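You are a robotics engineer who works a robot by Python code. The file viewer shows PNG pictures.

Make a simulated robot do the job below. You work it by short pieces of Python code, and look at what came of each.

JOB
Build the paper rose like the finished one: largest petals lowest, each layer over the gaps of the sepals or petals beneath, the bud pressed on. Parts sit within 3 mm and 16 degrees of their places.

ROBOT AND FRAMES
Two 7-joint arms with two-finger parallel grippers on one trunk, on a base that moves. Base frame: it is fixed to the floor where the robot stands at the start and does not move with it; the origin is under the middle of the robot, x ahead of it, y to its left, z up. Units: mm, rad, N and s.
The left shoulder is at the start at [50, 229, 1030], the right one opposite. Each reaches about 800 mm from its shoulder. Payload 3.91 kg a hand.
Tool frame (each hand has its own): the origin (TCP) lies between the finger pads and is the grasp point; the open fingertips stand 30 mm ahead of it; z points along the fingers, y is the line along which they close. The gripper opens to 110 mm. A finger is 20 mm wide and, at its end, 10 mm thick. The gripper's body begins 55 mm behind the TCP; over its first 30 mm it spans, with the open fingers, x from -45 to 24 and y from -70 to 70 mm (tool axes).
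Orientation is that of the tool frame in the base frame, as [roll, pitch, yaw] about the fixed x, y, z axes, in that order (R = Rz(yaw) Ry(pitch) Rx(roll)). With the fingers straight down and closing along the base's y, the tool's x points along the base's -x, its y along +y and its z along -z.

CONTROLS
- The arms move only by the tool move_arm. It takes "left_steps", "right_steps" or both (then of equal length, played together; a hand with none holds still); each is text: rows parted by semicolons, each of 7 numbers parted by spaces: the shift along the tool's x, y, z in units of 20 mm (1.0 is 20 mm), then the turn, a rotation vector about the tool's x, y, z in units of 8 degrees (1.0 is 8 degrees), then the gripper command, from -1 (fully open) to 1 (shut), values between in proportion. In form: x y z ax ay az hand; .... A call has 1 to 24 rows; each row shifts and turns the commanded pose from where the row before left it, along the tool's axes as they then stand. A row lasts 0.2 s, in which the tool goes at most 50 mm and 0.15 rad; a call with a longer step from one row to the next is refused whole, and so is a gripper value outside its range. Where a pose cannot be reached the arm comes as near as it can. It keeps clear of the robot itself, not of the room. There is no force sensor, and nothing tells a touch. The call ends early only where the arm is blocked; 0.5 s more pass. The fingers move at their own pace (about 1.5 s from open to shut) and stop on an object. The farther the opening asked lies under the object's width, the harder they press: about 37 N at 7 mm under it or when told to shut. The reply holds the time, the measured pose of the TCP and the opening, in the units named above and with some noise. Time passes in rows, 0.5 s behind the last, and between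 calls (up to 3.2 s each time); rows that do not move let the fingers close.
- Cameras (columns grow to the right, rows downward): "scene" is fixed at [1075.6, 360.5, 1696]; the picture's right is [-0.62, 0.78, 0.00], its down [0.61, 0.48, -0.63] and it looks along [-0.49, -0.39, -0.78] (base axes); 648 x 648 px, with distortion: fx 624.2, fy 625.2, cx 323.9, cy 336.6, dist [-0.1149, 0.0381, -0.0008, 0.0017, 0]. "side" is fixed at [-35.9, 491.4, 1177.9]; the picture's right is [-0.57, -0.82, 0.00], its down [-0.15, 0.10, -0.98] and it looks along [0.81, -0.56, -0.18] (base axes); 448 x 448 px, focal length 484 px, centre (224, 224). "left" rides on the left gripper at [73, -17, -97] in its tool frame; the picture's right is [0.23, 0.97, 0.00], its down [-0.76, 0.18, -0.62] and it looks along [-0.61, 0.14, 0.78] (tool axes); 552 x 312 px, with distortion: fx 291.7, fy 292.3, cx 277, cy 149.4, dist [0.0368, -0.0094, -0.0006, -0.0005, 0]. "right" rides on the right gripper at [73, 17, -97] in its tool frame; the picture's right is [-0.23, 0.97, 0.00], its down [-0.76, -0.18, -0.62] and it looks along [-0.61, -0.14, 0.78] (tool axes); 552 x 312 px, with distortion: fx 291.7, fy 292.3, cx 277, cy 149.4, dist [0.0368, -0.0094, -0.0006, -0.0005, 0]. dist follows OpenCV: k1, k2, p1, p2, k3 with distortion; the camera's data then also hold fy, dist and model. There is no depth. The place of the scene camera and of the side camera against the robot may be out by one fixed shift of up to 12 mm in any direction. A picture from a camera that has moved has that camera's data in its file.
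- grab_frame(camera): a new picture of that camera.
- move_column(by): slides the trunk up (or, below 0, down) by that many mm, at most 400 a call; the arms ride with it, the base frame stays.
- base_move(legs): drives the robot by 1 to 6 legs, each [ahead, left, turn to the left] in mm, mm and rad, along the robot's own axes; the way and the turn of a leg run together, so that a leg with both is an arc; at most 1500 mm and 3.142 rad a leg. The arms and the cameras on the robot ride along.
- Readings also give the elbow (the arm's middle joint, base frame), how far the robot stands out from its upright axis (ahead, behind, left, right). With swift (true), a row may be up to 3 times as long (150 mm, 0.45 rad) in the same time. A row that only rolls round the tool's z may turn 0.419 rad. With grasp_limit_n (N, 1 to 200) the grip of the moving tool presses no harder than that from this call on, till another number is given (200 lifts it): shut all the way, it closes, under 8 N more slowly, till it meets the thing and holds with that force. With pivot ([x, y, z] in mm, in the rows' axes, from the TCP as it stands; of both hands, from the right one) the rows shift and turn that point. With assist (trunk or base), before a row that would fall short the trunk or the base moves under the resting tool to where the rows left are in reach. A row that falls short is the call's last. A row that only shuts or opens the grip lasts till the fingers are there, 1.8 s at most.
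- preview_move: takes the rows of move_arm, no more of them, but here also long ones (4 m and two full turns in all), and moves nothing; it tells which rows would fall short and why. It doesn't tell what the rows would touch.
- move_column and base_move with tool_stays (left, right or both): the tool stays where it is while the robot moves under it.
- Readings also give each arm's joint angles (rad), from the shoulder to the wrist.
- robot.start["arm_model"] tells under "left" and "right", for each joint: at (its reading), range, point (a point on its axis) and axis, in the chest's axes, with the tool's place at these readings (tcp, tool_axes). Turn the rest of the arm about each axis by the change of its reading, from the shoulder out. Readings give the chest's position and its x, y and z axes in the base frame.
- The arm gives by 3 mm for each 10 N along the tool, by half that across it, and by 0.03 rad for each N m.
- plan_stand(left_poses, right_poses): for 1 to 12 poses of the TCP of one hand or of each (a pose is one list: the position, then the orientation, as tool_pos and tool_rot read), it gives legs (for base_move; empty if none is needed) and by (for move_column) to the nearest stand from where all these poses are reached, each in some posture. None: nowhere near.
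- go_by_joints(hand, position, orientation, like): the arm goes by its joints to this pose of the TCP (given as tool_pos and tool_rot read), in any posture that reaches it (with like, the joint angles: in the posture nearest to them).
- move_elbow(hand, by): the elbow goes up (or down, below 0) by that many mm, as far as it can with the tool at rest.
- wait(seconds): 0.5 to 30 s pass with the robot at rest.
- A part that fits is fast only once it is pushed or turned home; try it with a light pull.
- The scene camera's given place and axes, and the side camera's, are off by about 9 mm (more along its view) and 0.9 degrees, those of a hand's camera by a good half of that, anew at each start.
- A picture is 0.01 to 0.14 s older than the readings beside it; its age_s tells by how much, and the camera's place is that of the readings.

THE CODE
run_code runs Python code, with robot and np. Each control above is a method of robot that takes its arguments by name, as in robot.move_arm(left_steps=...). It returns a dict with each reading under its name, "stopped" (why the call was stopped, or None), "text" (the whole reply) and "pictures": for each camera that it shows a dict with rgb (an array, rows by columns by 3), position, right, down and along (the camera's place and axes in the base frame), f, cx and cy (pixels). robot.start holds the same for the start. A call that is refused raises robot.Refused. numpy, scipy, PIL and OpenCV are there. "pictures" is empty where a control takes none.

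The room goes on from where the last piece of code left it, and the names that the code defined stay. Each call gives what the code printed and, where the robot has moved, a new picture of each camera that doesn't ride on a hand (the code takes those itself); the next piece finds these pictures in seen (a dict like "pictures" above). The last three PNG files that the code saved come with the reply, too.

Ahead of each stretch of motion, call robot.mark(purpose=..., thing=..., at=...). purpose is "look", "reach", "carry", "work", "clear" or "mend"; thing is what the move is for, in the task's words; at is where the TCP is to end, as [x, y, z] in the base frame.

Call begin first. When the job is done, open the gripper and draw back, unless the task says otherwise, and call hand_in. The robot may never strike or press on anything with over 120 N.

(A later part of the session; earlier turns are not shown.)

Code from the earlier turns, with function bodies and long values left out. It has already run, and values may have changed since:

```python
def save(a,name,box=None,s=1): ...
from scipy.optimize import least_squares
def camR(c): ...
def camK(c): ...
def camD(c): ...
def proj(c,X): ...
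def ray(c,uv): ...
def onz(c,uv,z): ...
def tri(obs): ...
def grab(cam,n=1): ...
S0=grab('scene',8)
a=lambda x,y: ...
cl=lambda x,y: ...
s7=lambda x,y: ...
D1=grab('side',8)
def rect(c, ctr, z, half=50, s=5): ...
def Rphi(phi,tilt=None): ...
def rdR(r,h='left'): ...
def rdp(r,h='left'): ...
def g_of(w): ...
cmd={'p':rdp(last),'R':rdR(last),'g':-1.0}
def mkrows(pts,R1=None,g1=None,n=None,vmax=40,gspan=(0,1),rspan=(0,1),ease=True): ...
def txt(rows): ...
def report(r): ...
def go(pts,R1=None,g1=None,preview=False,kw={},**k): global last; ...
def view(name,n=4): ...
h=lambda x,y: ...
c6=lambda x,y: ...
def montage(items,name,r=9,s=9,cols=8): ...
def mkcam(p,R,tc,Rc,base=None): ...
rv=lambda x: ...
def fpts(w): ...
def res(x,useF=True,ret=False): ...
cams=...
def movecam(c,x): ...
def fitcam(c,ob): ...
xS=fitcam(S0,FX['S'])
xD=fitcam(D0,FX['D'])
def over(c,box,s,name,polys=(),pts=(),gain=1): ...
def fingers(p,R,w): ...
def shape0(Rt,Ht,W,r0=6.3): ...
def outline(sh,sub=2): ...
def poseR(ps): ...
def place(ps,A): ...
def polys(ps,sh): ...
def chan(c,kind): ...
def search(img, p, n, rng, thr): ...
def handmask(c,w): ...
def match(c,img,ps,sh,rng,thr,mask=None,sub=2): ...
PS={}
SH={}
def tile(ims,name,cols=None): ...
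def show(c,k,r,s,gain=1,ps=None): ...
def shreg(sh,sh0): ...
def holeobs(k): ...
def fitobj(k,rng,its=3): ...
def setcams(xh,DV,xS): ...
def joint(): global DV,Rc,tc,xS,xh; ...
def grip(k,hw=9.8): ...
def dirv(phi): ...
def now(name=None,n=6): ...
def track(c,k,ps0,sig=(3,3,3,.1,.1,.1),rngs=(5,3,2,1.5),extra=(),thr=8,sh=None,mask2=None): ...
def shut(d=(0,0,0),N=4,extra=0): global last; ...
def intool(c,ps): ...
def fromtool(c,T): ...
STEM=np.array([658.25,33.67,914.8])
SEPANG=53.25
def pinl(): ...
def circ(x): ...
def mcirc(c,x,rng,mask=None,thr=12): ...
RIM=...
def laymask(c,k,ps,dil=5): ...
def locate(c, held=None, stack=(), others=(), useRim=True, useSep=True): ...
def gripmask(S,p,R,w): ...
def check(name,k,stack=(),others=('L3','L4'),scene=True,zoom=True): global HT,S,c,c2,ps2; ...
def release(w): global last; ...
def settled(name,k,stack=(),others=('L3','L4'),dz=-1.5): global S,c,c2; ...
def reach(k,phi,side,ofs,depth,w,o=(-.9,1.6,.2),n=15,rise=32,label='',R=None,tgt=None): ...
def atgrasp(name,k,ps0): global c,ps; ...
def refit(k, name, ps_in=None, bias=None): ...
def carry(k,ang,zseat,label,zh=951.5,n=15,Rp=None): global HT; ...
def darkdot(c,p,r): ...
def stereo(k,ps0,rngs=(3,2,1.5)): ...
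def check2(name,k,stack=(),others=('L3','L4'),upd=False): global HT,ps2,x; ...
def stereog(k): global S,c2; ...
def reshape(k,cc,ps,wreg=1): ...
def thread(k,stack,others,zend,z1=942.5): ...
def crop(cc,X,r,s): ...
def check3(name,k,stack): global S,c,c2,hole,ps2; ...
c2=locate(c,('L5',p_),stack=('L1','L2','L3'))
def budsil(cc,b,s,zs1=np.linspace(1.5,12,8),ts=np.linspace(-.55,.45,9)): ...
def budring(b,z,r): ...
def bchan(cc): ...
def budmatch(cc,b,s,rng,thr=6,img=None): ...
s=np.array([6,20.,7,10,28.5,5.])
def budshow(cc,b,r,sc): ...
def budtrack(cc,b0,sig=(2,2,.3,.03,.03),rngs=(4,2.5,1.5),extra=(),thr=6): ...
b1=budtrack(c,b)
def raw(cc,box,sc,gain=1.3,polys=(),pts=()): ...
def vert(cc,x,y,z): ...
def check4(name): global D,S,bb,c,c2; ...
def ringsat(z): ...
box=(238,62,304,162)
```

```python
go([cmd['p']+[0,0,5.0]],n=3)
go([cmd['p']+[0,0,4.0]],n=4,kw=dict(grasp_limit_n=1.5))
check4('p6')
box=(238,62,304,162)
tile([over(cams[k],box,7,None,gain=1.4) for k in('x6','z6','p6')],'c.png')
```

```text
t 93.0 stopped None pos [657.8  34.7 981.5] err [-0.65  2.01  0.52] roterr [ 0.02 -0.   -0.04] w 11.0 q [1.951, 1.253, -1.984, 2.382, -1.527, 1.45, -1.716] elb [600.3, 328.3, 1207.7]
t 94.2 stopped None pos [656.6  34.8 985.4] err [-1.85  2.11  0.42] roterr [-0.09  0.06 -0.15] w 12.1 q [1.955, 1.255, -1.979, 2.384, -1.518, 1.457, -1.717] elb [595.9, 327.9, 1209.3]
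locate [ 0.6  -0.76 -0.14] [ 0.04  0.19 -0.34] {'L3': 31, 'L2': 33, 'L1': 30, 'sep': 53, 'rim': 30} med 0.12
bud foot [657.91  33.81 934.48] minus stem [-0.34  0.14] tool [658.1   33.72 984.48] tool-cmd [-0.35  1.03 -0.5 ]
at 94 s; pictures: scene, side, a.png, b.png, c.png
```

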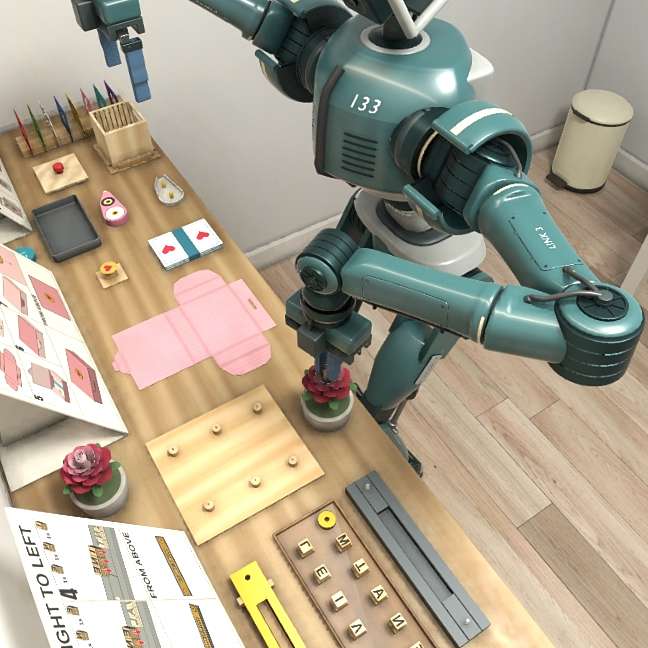

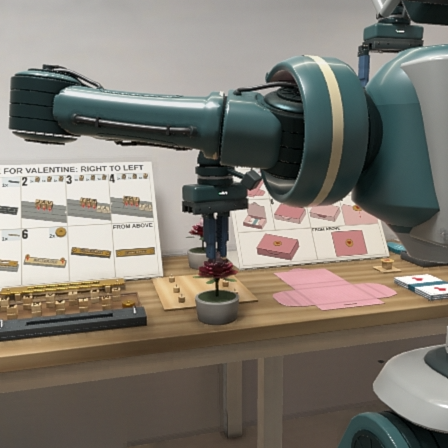

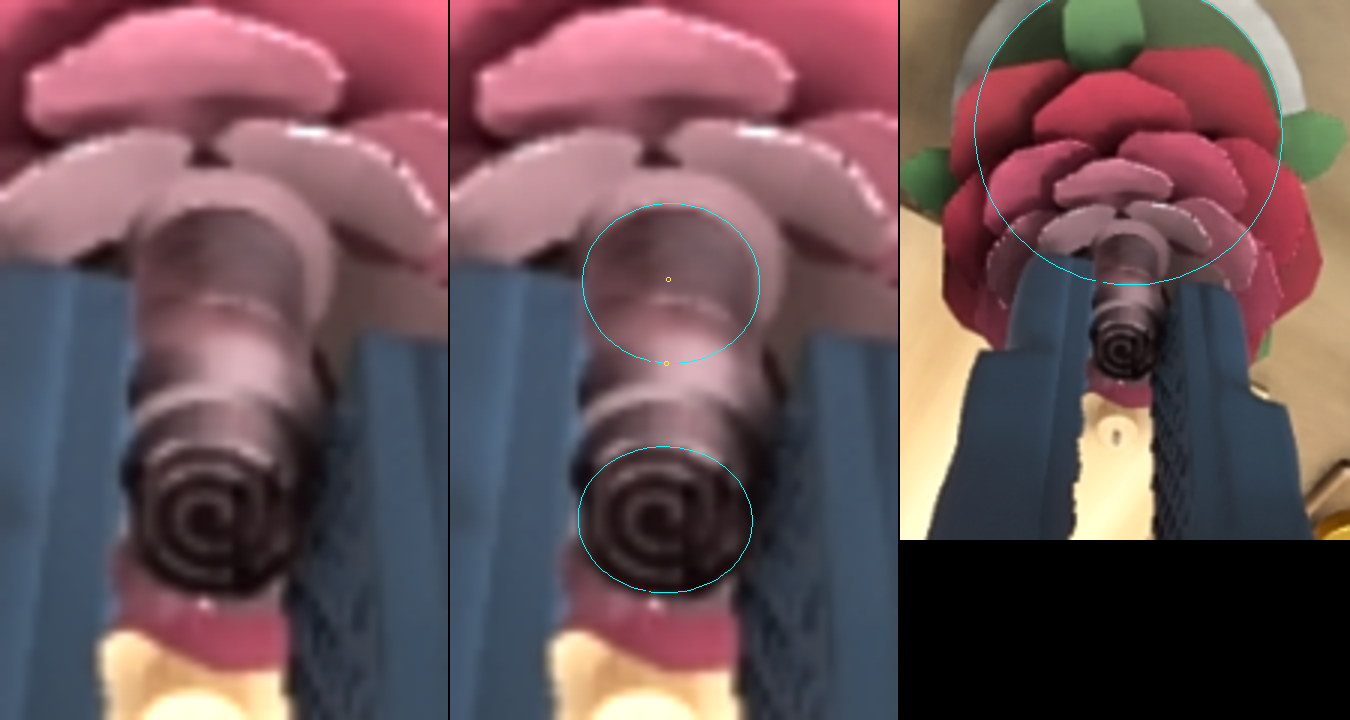

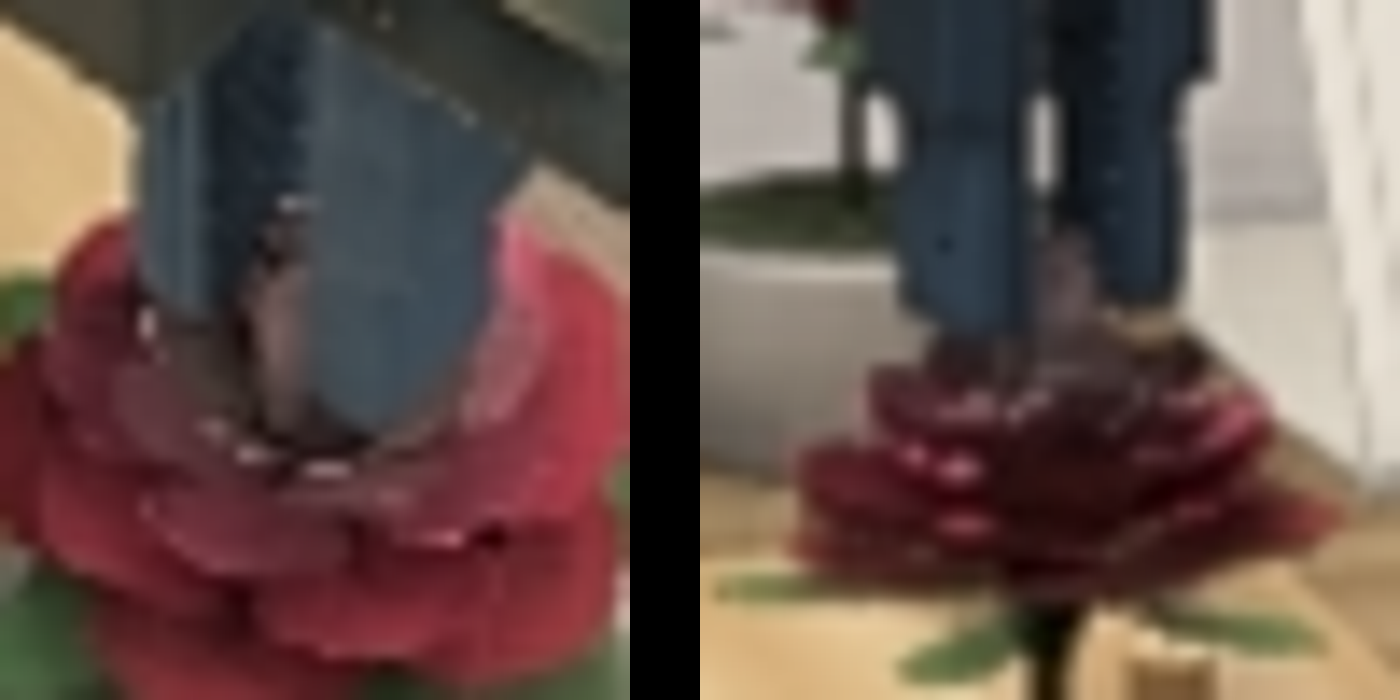

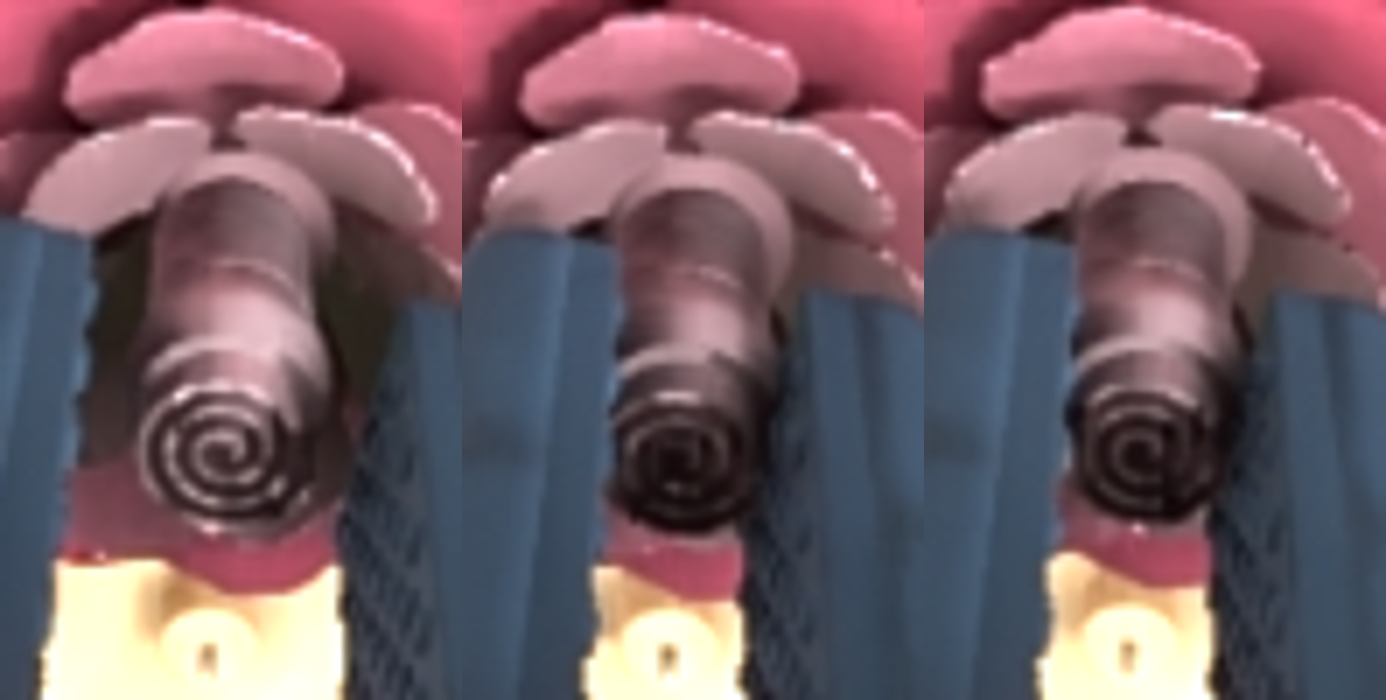

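```python
go([cmd['p']+[0,0,3.5]],n=4)
check4('q6')
box=(238,62,304,162)
tile([over(cams[k],box,7,None,gain=1.4) for k in('z6','p6','q6')],'c.png')
for k in('x6','z6','p6','q6'): print(k,cams[k]['p'],(proj(cams[k],[[658.25-5.9,33.67-1,933],[658.25,33.67,961.5]])-box[:2]+.5).ravel()*7)
```

```text
t 95.1 stopped None pos [658.   35.1 987.8] err [-0.45  2.41 -0.68] roterr [ 0.02  0.06 -0.15] w 12.1 q [1.96, 1.255, -1.972, 2.382, -1.51, 1.464, -1.719] elb [598.8, 328.5, 1208.2]
locate [-0.55 -1.24 -0.78] [ 0.09  0.19 -0.43] {'L3': 28, 'L2': 35, 'L1': 30, 'sep': 56, 'rim': 27} med 0.15
bud foot [658.21  33.85 937.04] minus stem [-0.04  0.18] tool [658.38  33.68 987.04] tool-cmd [-0.07  0.99 -1.44]
x6 [658.62  33.34 982.98] [235.65 176.09 228.33 455.09]
z6 [658.45  33.65 982.05] [231.   182.32 223.   463.99]
p6 [658.1   33.72 984.48] [228.34 172.85 221.04 448.22]
q6 [658.38  33.68 987.04] [228.75 154.23 222.42 423.69]
at 95 s; pictures: scene, side, a.png, b.png, c.png
```

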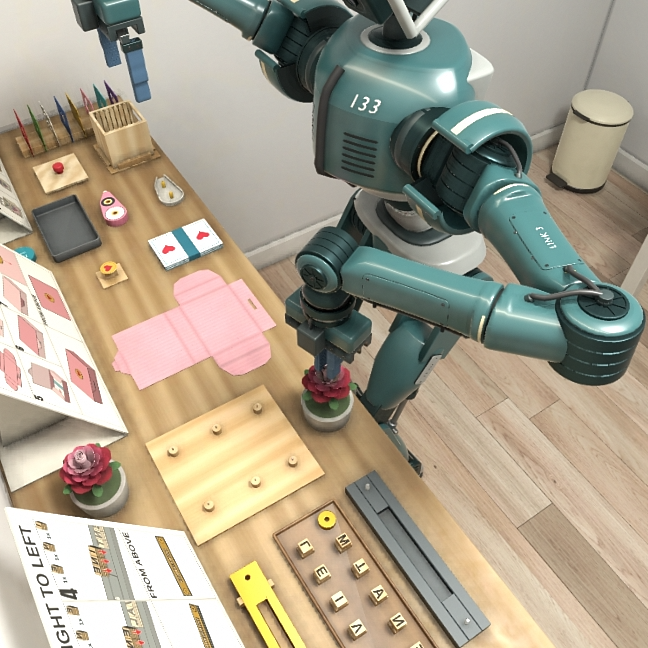

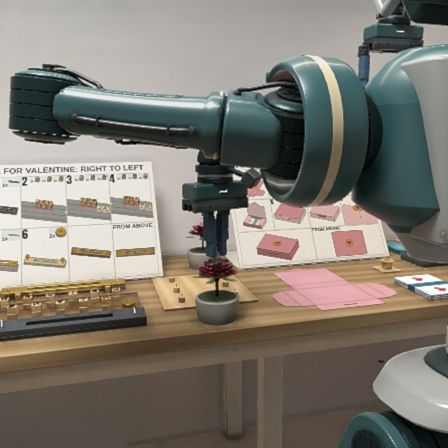

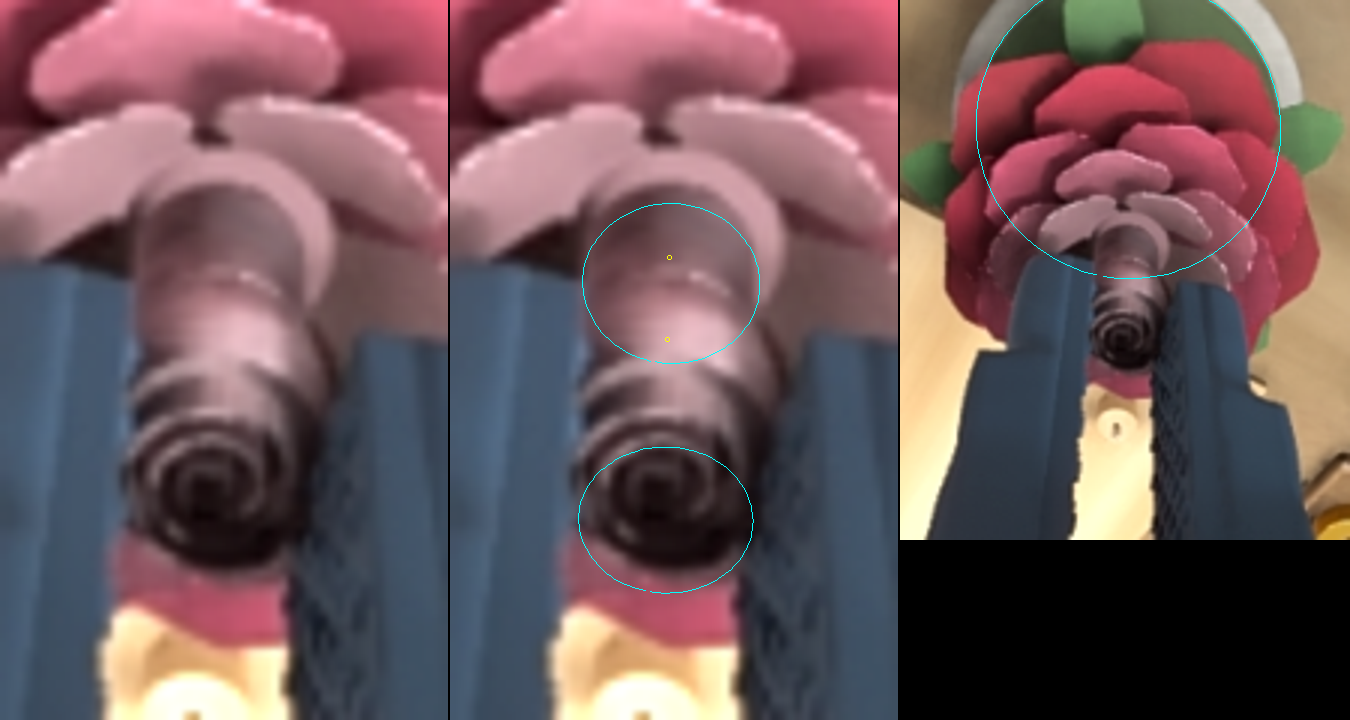

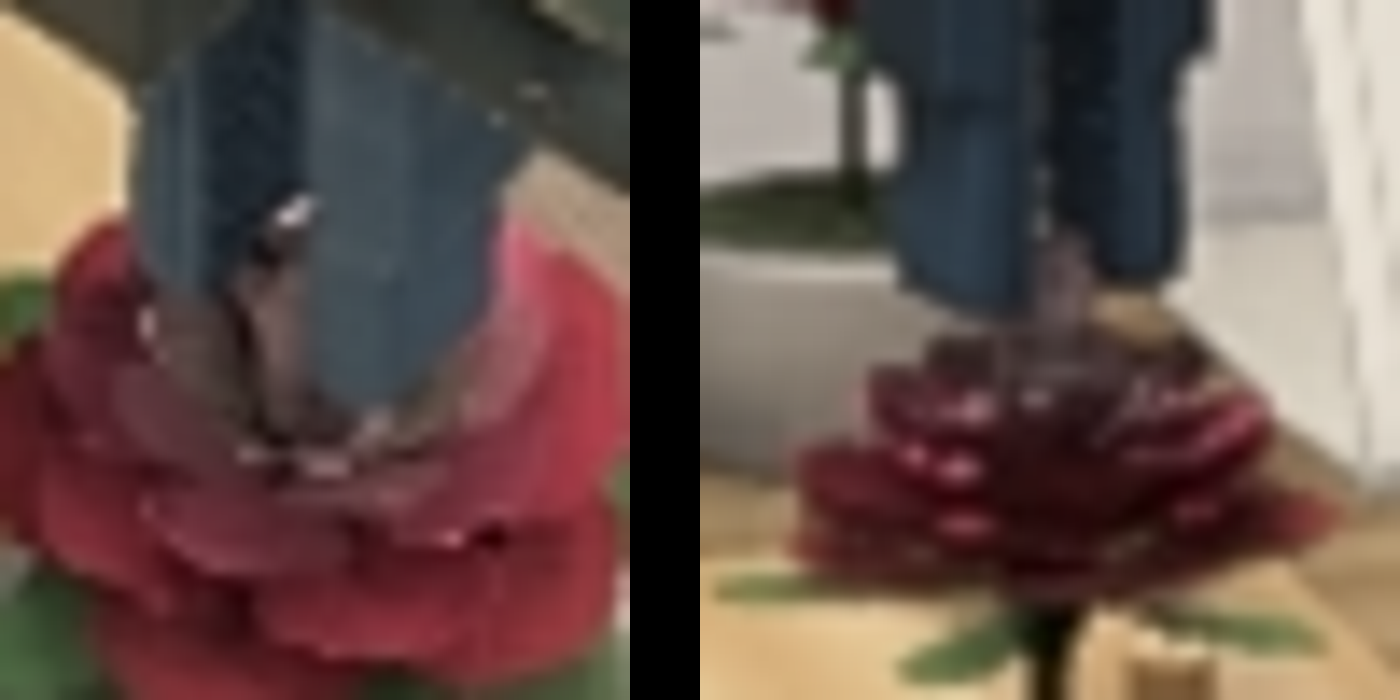

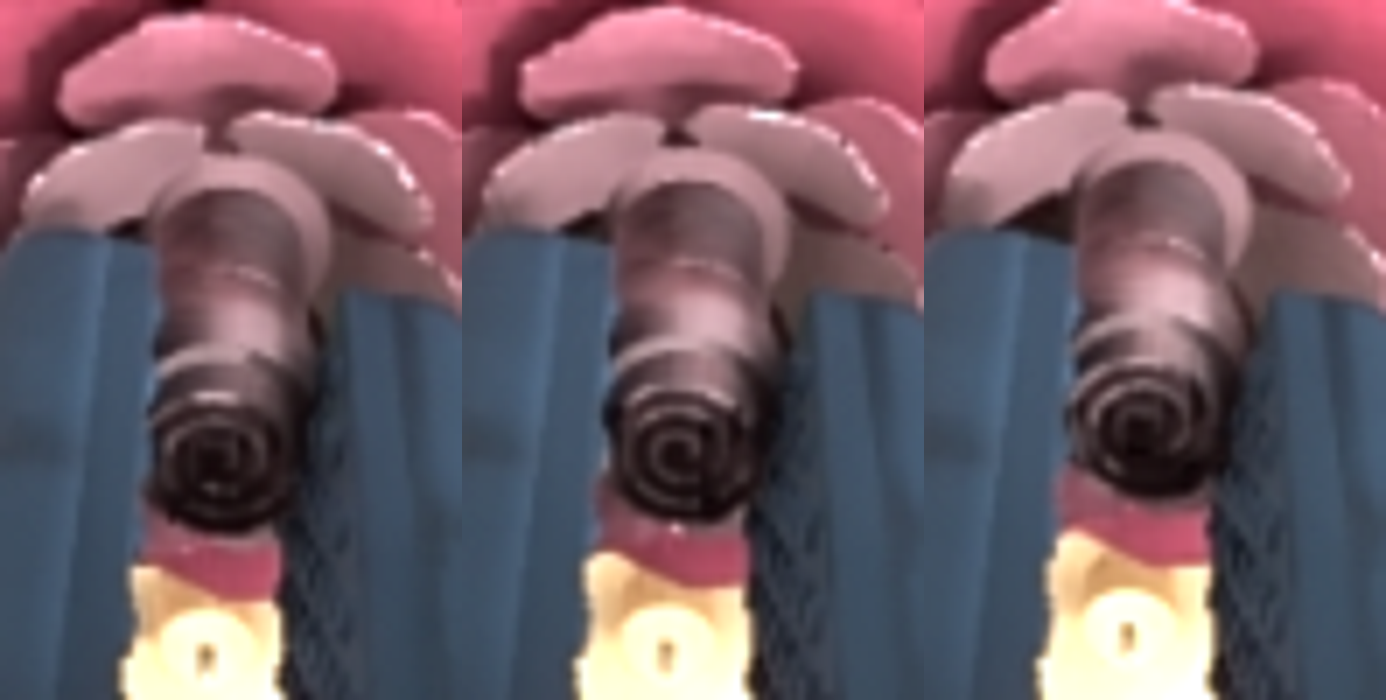

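```python
robot.mark(purpose='clear',thing='paper rose',at=[640,20,1100])
release(26)
p0=cmd['p'].copy()
go([p0+[0,0,15],p0+[-5,-3,50],[640,20,1100]],g1=-1,n=7,gspan=(0,.6))
c=now('f1',12); c2=locate(c,None,stack=('L1','L2','L3'))
S=movecam(grab('scene',16),xS); D=movecam(grab('side',16),xD)
q=proj(c2,np.r_[STEM[:2],935])[0].round().astype(int); box=(q[0]-55,max(0,q[1]-60),q[0]+55,max(0,q[1]-60)+110)
tile([over(c2,box,7,None,gain=1.1),over(c2,box,7,None,sum([polys(PS[k],SH[k]) for k in('sep','L1','L2','L3','L4','L5')],[])+ringsat(933)[1:],gain=1.1)],'a.png')
tile([over(S,(292,352,362,432),10,None),over(S,(56,435,136,520),9,None)],'b.png')
tile([over(D,(185,245,250,330),10,None),over(movecam(D1,xD),(178,210,228,275),13,None)],'c.png')
```

```text
t 95.7 stopped None pos [657.7  34.7 989.8] err [-0.75  2.01  1.32] roterr [-0.09  0.   -0.15] w 25.9 q [1.963, 1.255, -1.97, 2.382, -1.504, 1.468, -1.721] elb [596.9, 329.7, 1210.7]
t 97.5 stopped None pos [ 640.1   21.6 1101.7] err [0.1 1.6 1.7] roterr [ 0.32  0.28 -0.09] w 109.7 q [2.185, 1.176, -1.765, 2.339, -1.14, 1.684, -1.656] elb [602.8, 318.5, 1252.1]
locate [ 0.41 -0.3  -1.22] [ 0.    0.03 -0.26] {'L3': 36, 'L2': 38, 'L1': 29, 'sep': 57, 'rim': 14} med 0.19
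at 98 s; pictures: scene, side, a.png, b.png, c.png
```

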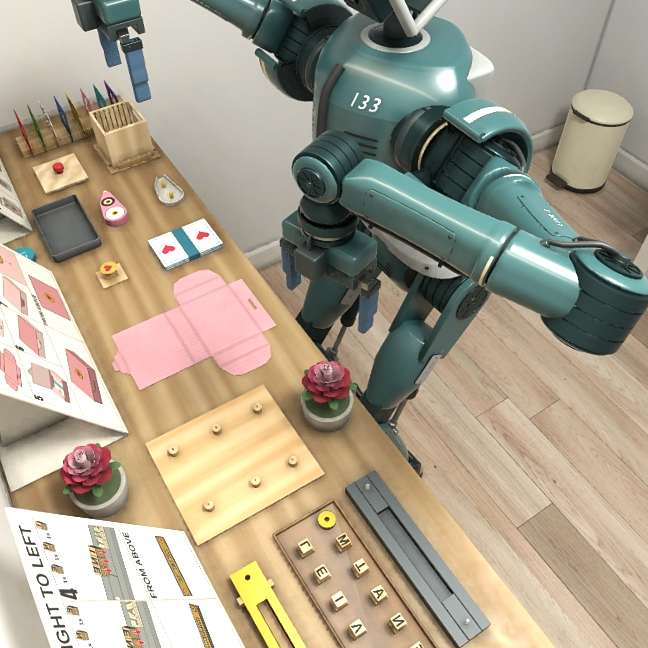

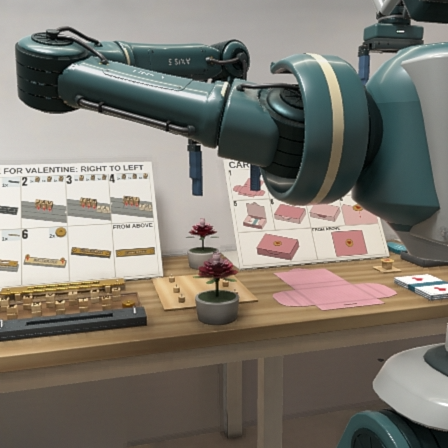

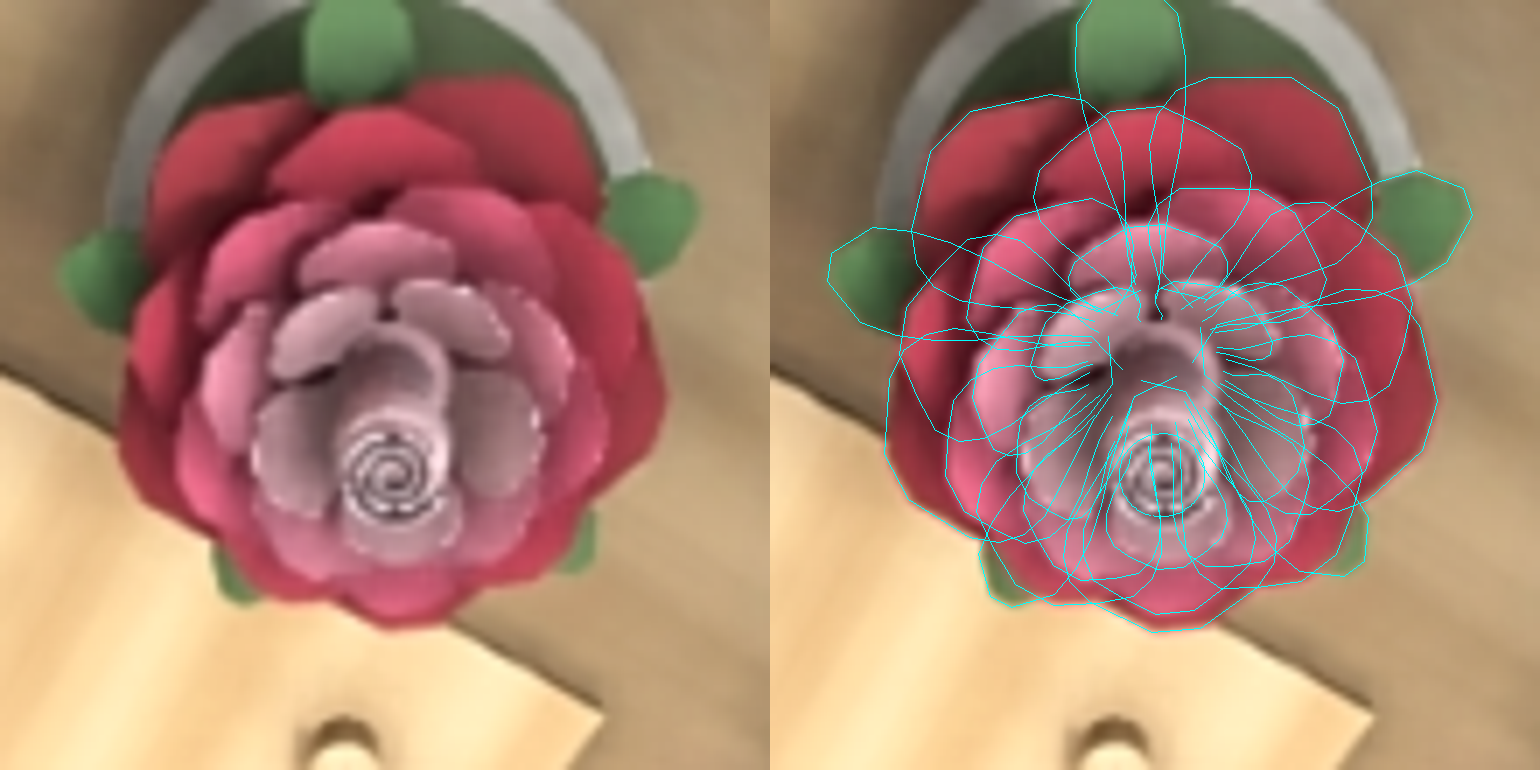

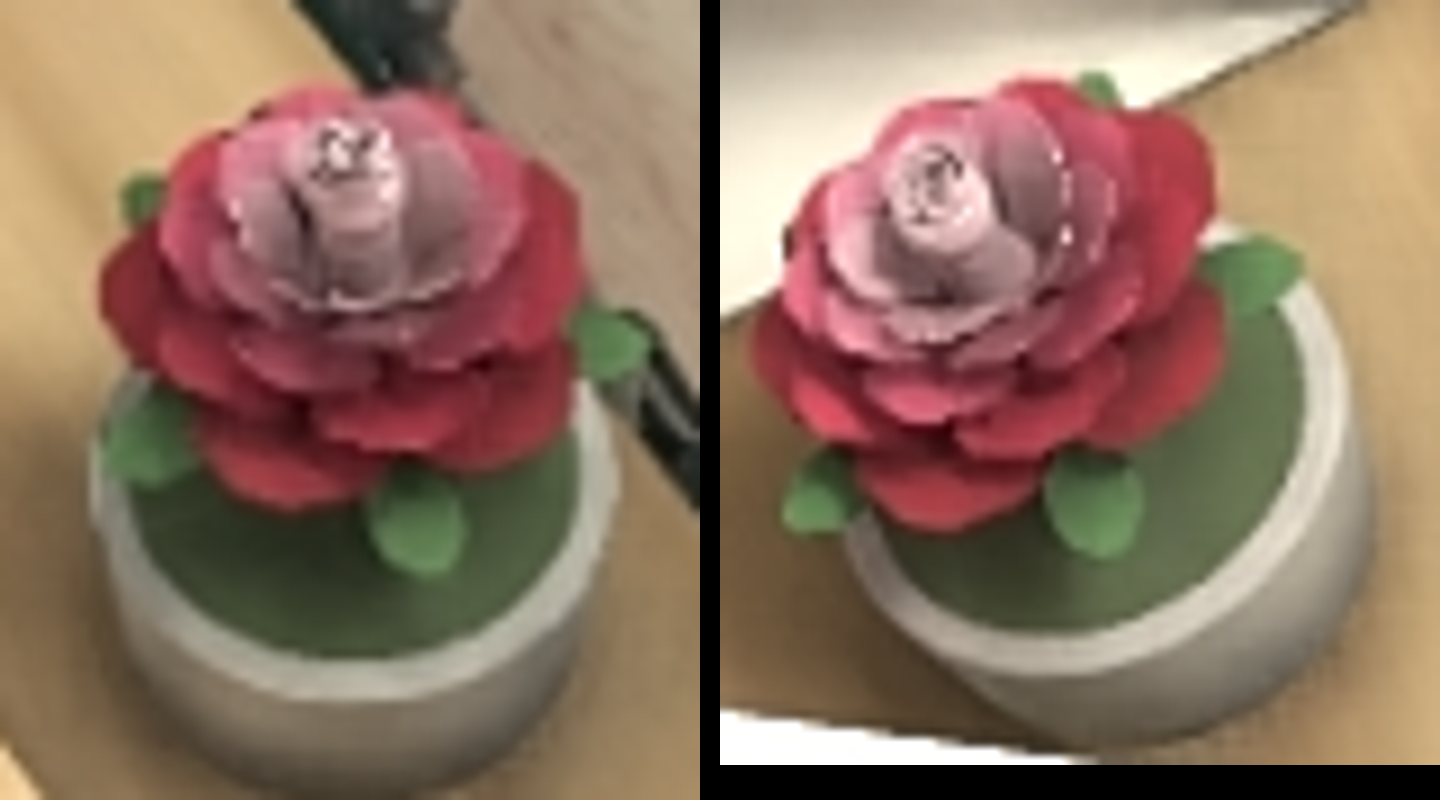

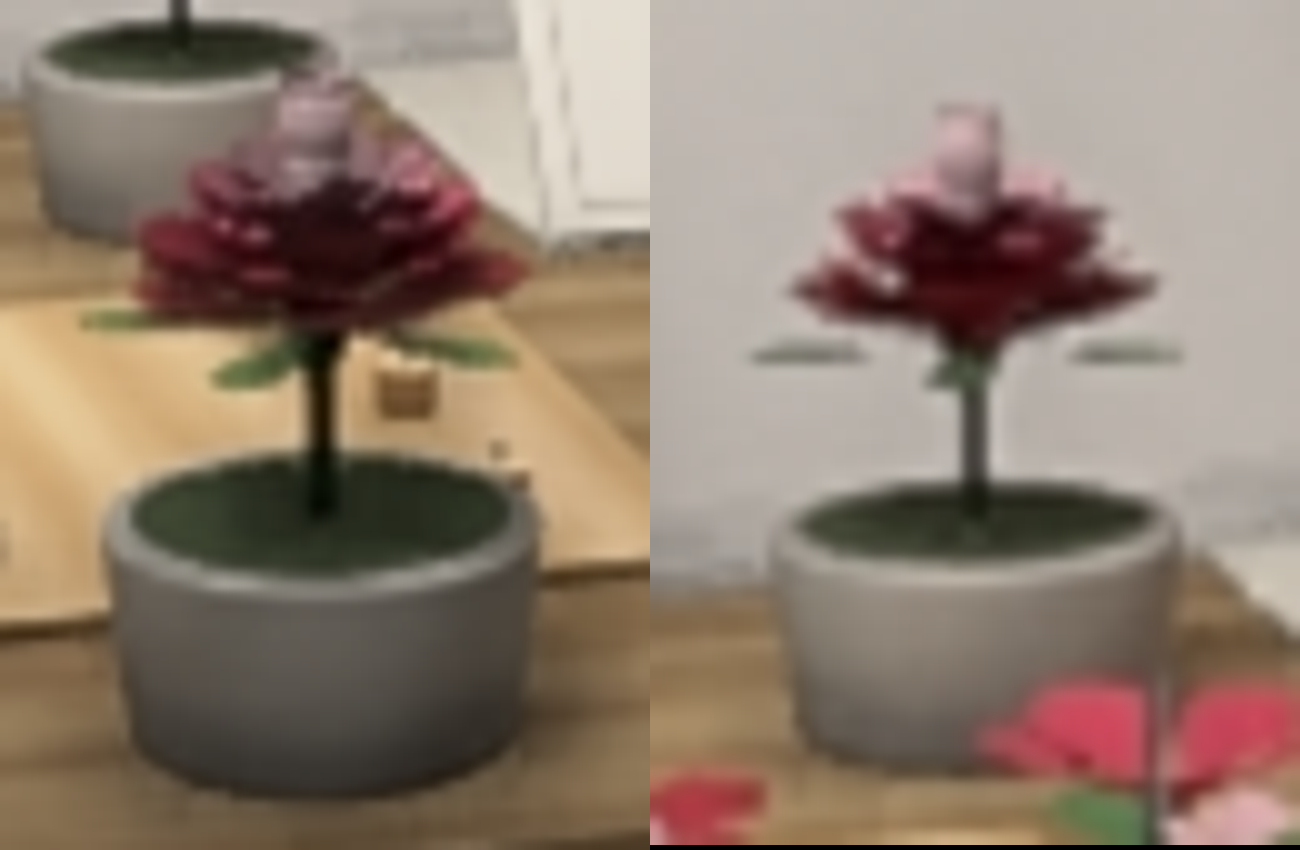

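```python
Sm=dict(S); Sm.pop('mask',None); v0=cams['v0']; Dm=movecam(D1,xD)
R=np.array([974.,-134,879.8,RIM[3]])
for rng in(6,4,2,1.5):
    M=[(cc,)+mcirc(cc,R,rng) for cc in(Sm,v0)]
    o=least_squares(lambda x:np.concatenate([((proj(c_,circ(np.r_[x,RIM[2:]])[i])-q)*n).sum(1)/.3 for c_,i,q,n in M if len(i)]),R[:2],loss='soft_l1'); R[:2]=o.x
print('model pot',R,[len(m[1]) for m in M])
tp=np.array([[56+(x_-720+.5)/9-.5,435+(y_+.5)/9-.5] for x_,y_ in[(1303,265),(1105,560),(785,523),(1092,72)]])
an=[np.degrees(np.arctan2(*(onz(Sm,p,916.3)[:2]-R[:2])[::-1]))%72 for p in tp]; print('model sepals',an)
da=np.radians(np.median(an)-SEPANG); sh_=np.r_[R[:2]-STEM[:2],0]
def moved(k):
    p=PS[k].copy(); p[:2]=R[:2]; p[3]+=da; p[4:]=0; return [P_[5:13] for P_ in polys(p,SH[k])]
top=[budring(np.r_[R[:2],933,0,0],s[4],s[5])]
al=sum([moved(k) for k in('sep','L1','L2','L3','L4','L5')],[])+top
mine=sum([[P_[5:13] for P_ in polys(PS[k],SH[k])] for k in('sep','L1','L2','L3','L4','L5')],[])+ringsat(933)[1:]
tile([over(Sm,(56,435,126,505),10,None,al),over(Sm,(293,352,363,422),10,None,mine)],'a.png')
tile([over(Dm,(183,212,223,252),17,None,al),over(D,(191,247,241,297),14,None,mine)],'b.png')
print({k:(round(float(PS[k][2]),1),round(float(np.degrees(PS[k][3])%72),1)) for k in('sep','L1','L2','L3','L4','L5')})
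A=S0['rgb'].astype(float);B=S['rgb'].astype(float); B=B*(A[450:].mean((0,1))/B[450:].mean((0,1)))
save(np.hstack([np.clip(np.abs(A-B).max(2)*3,0,255)[...,None].repeat(3,2),S['rgb']]),'c.png')
```

```text
model pot [ 974.3  -135.06  879.8    34.72] [59, 65]
model sepals [np.float64(70.66718888646218), np.float64(68.16242789232554), np.float64(69.65012380991436), np.float64(71.286907699822)]
{'sep': (914.8, 53.3), 'L1': (919.0, 17.1), 'L2': (922.7, 53.1), 'L3': (926.6, 17.5), 'L4': (930.3, 52.6), 'L5': (933.7, 17.3)}
at 98 s; pictures: a.png, b.png, c.png
```

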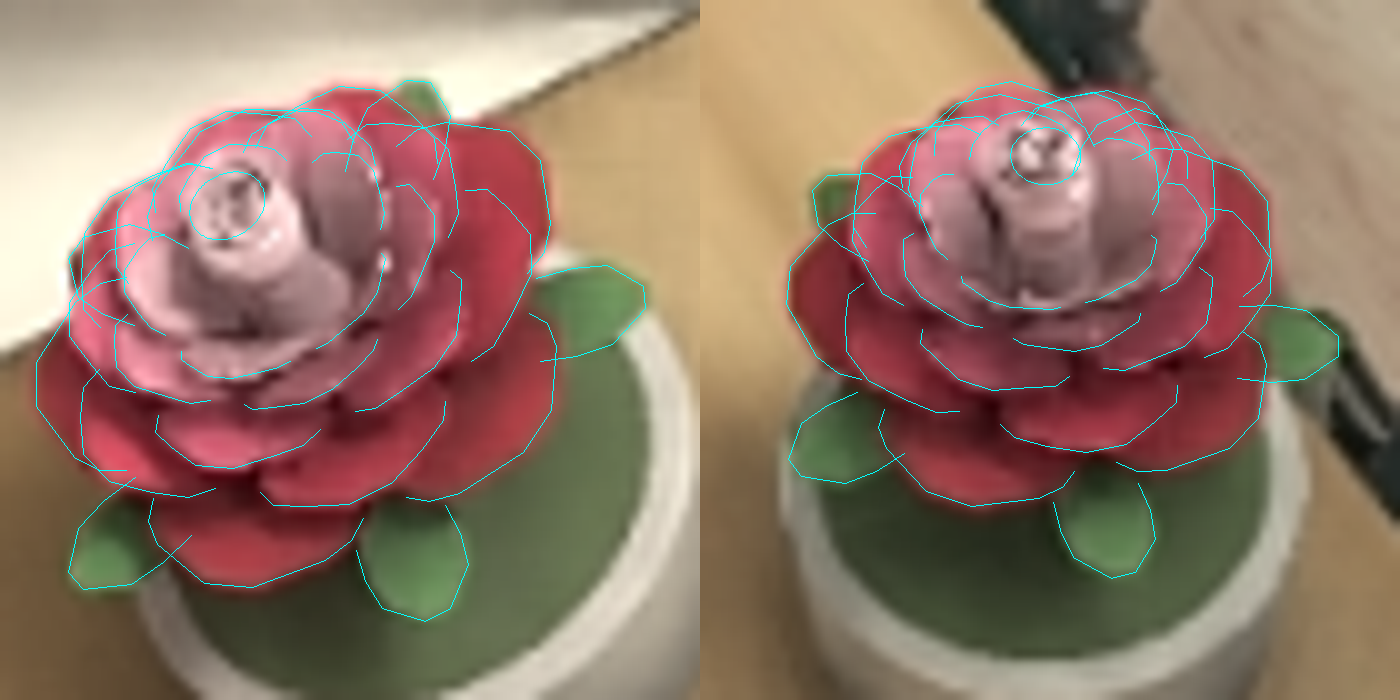

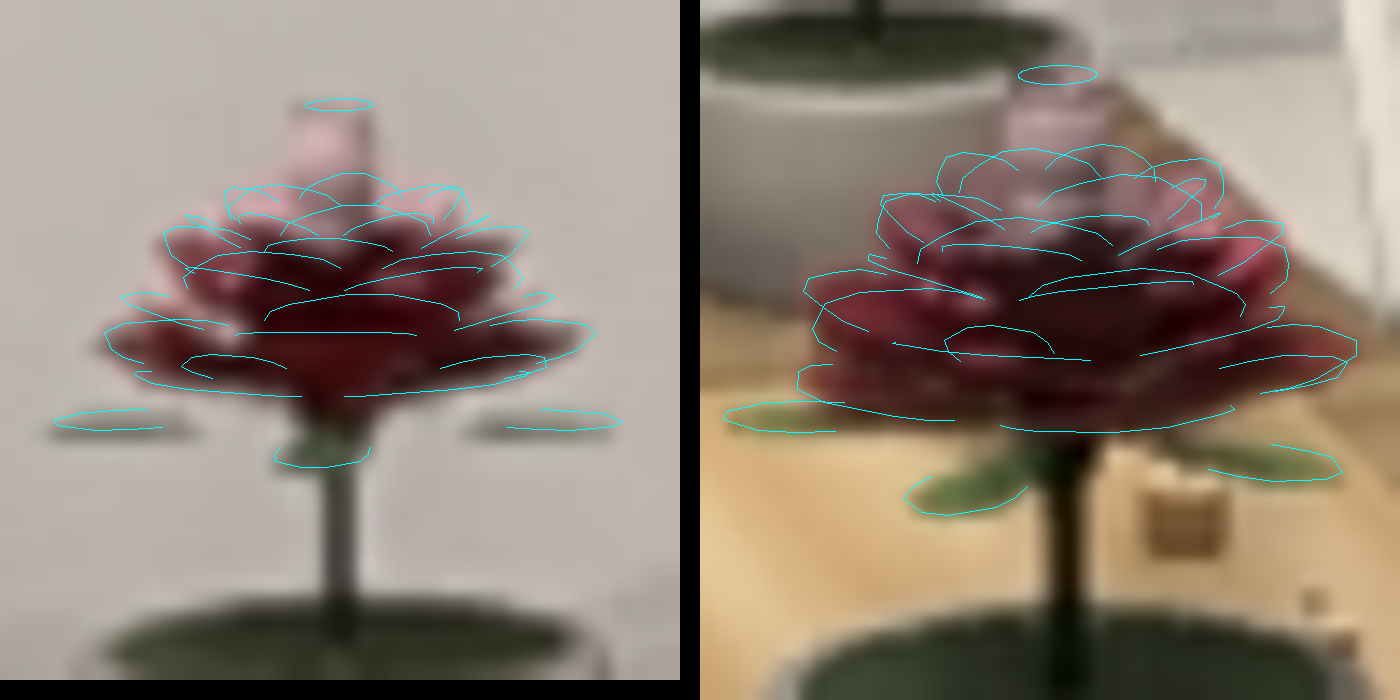

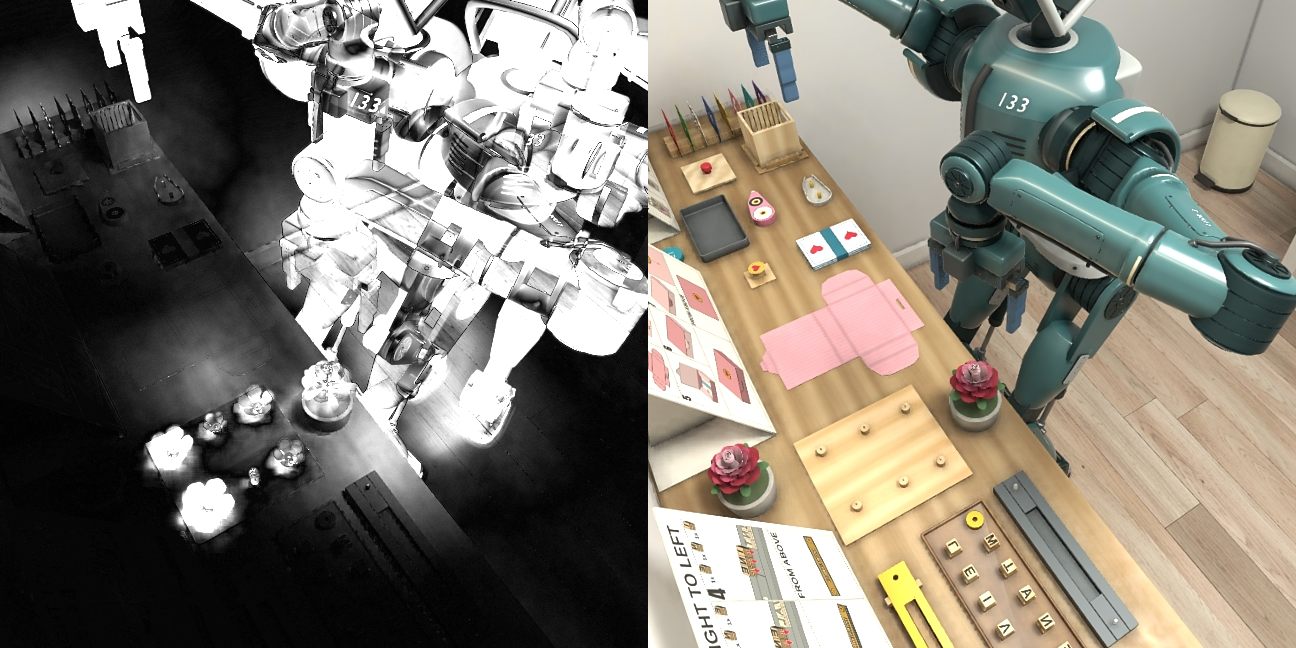

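Request:
hand_in()

```text
Handed in.
```

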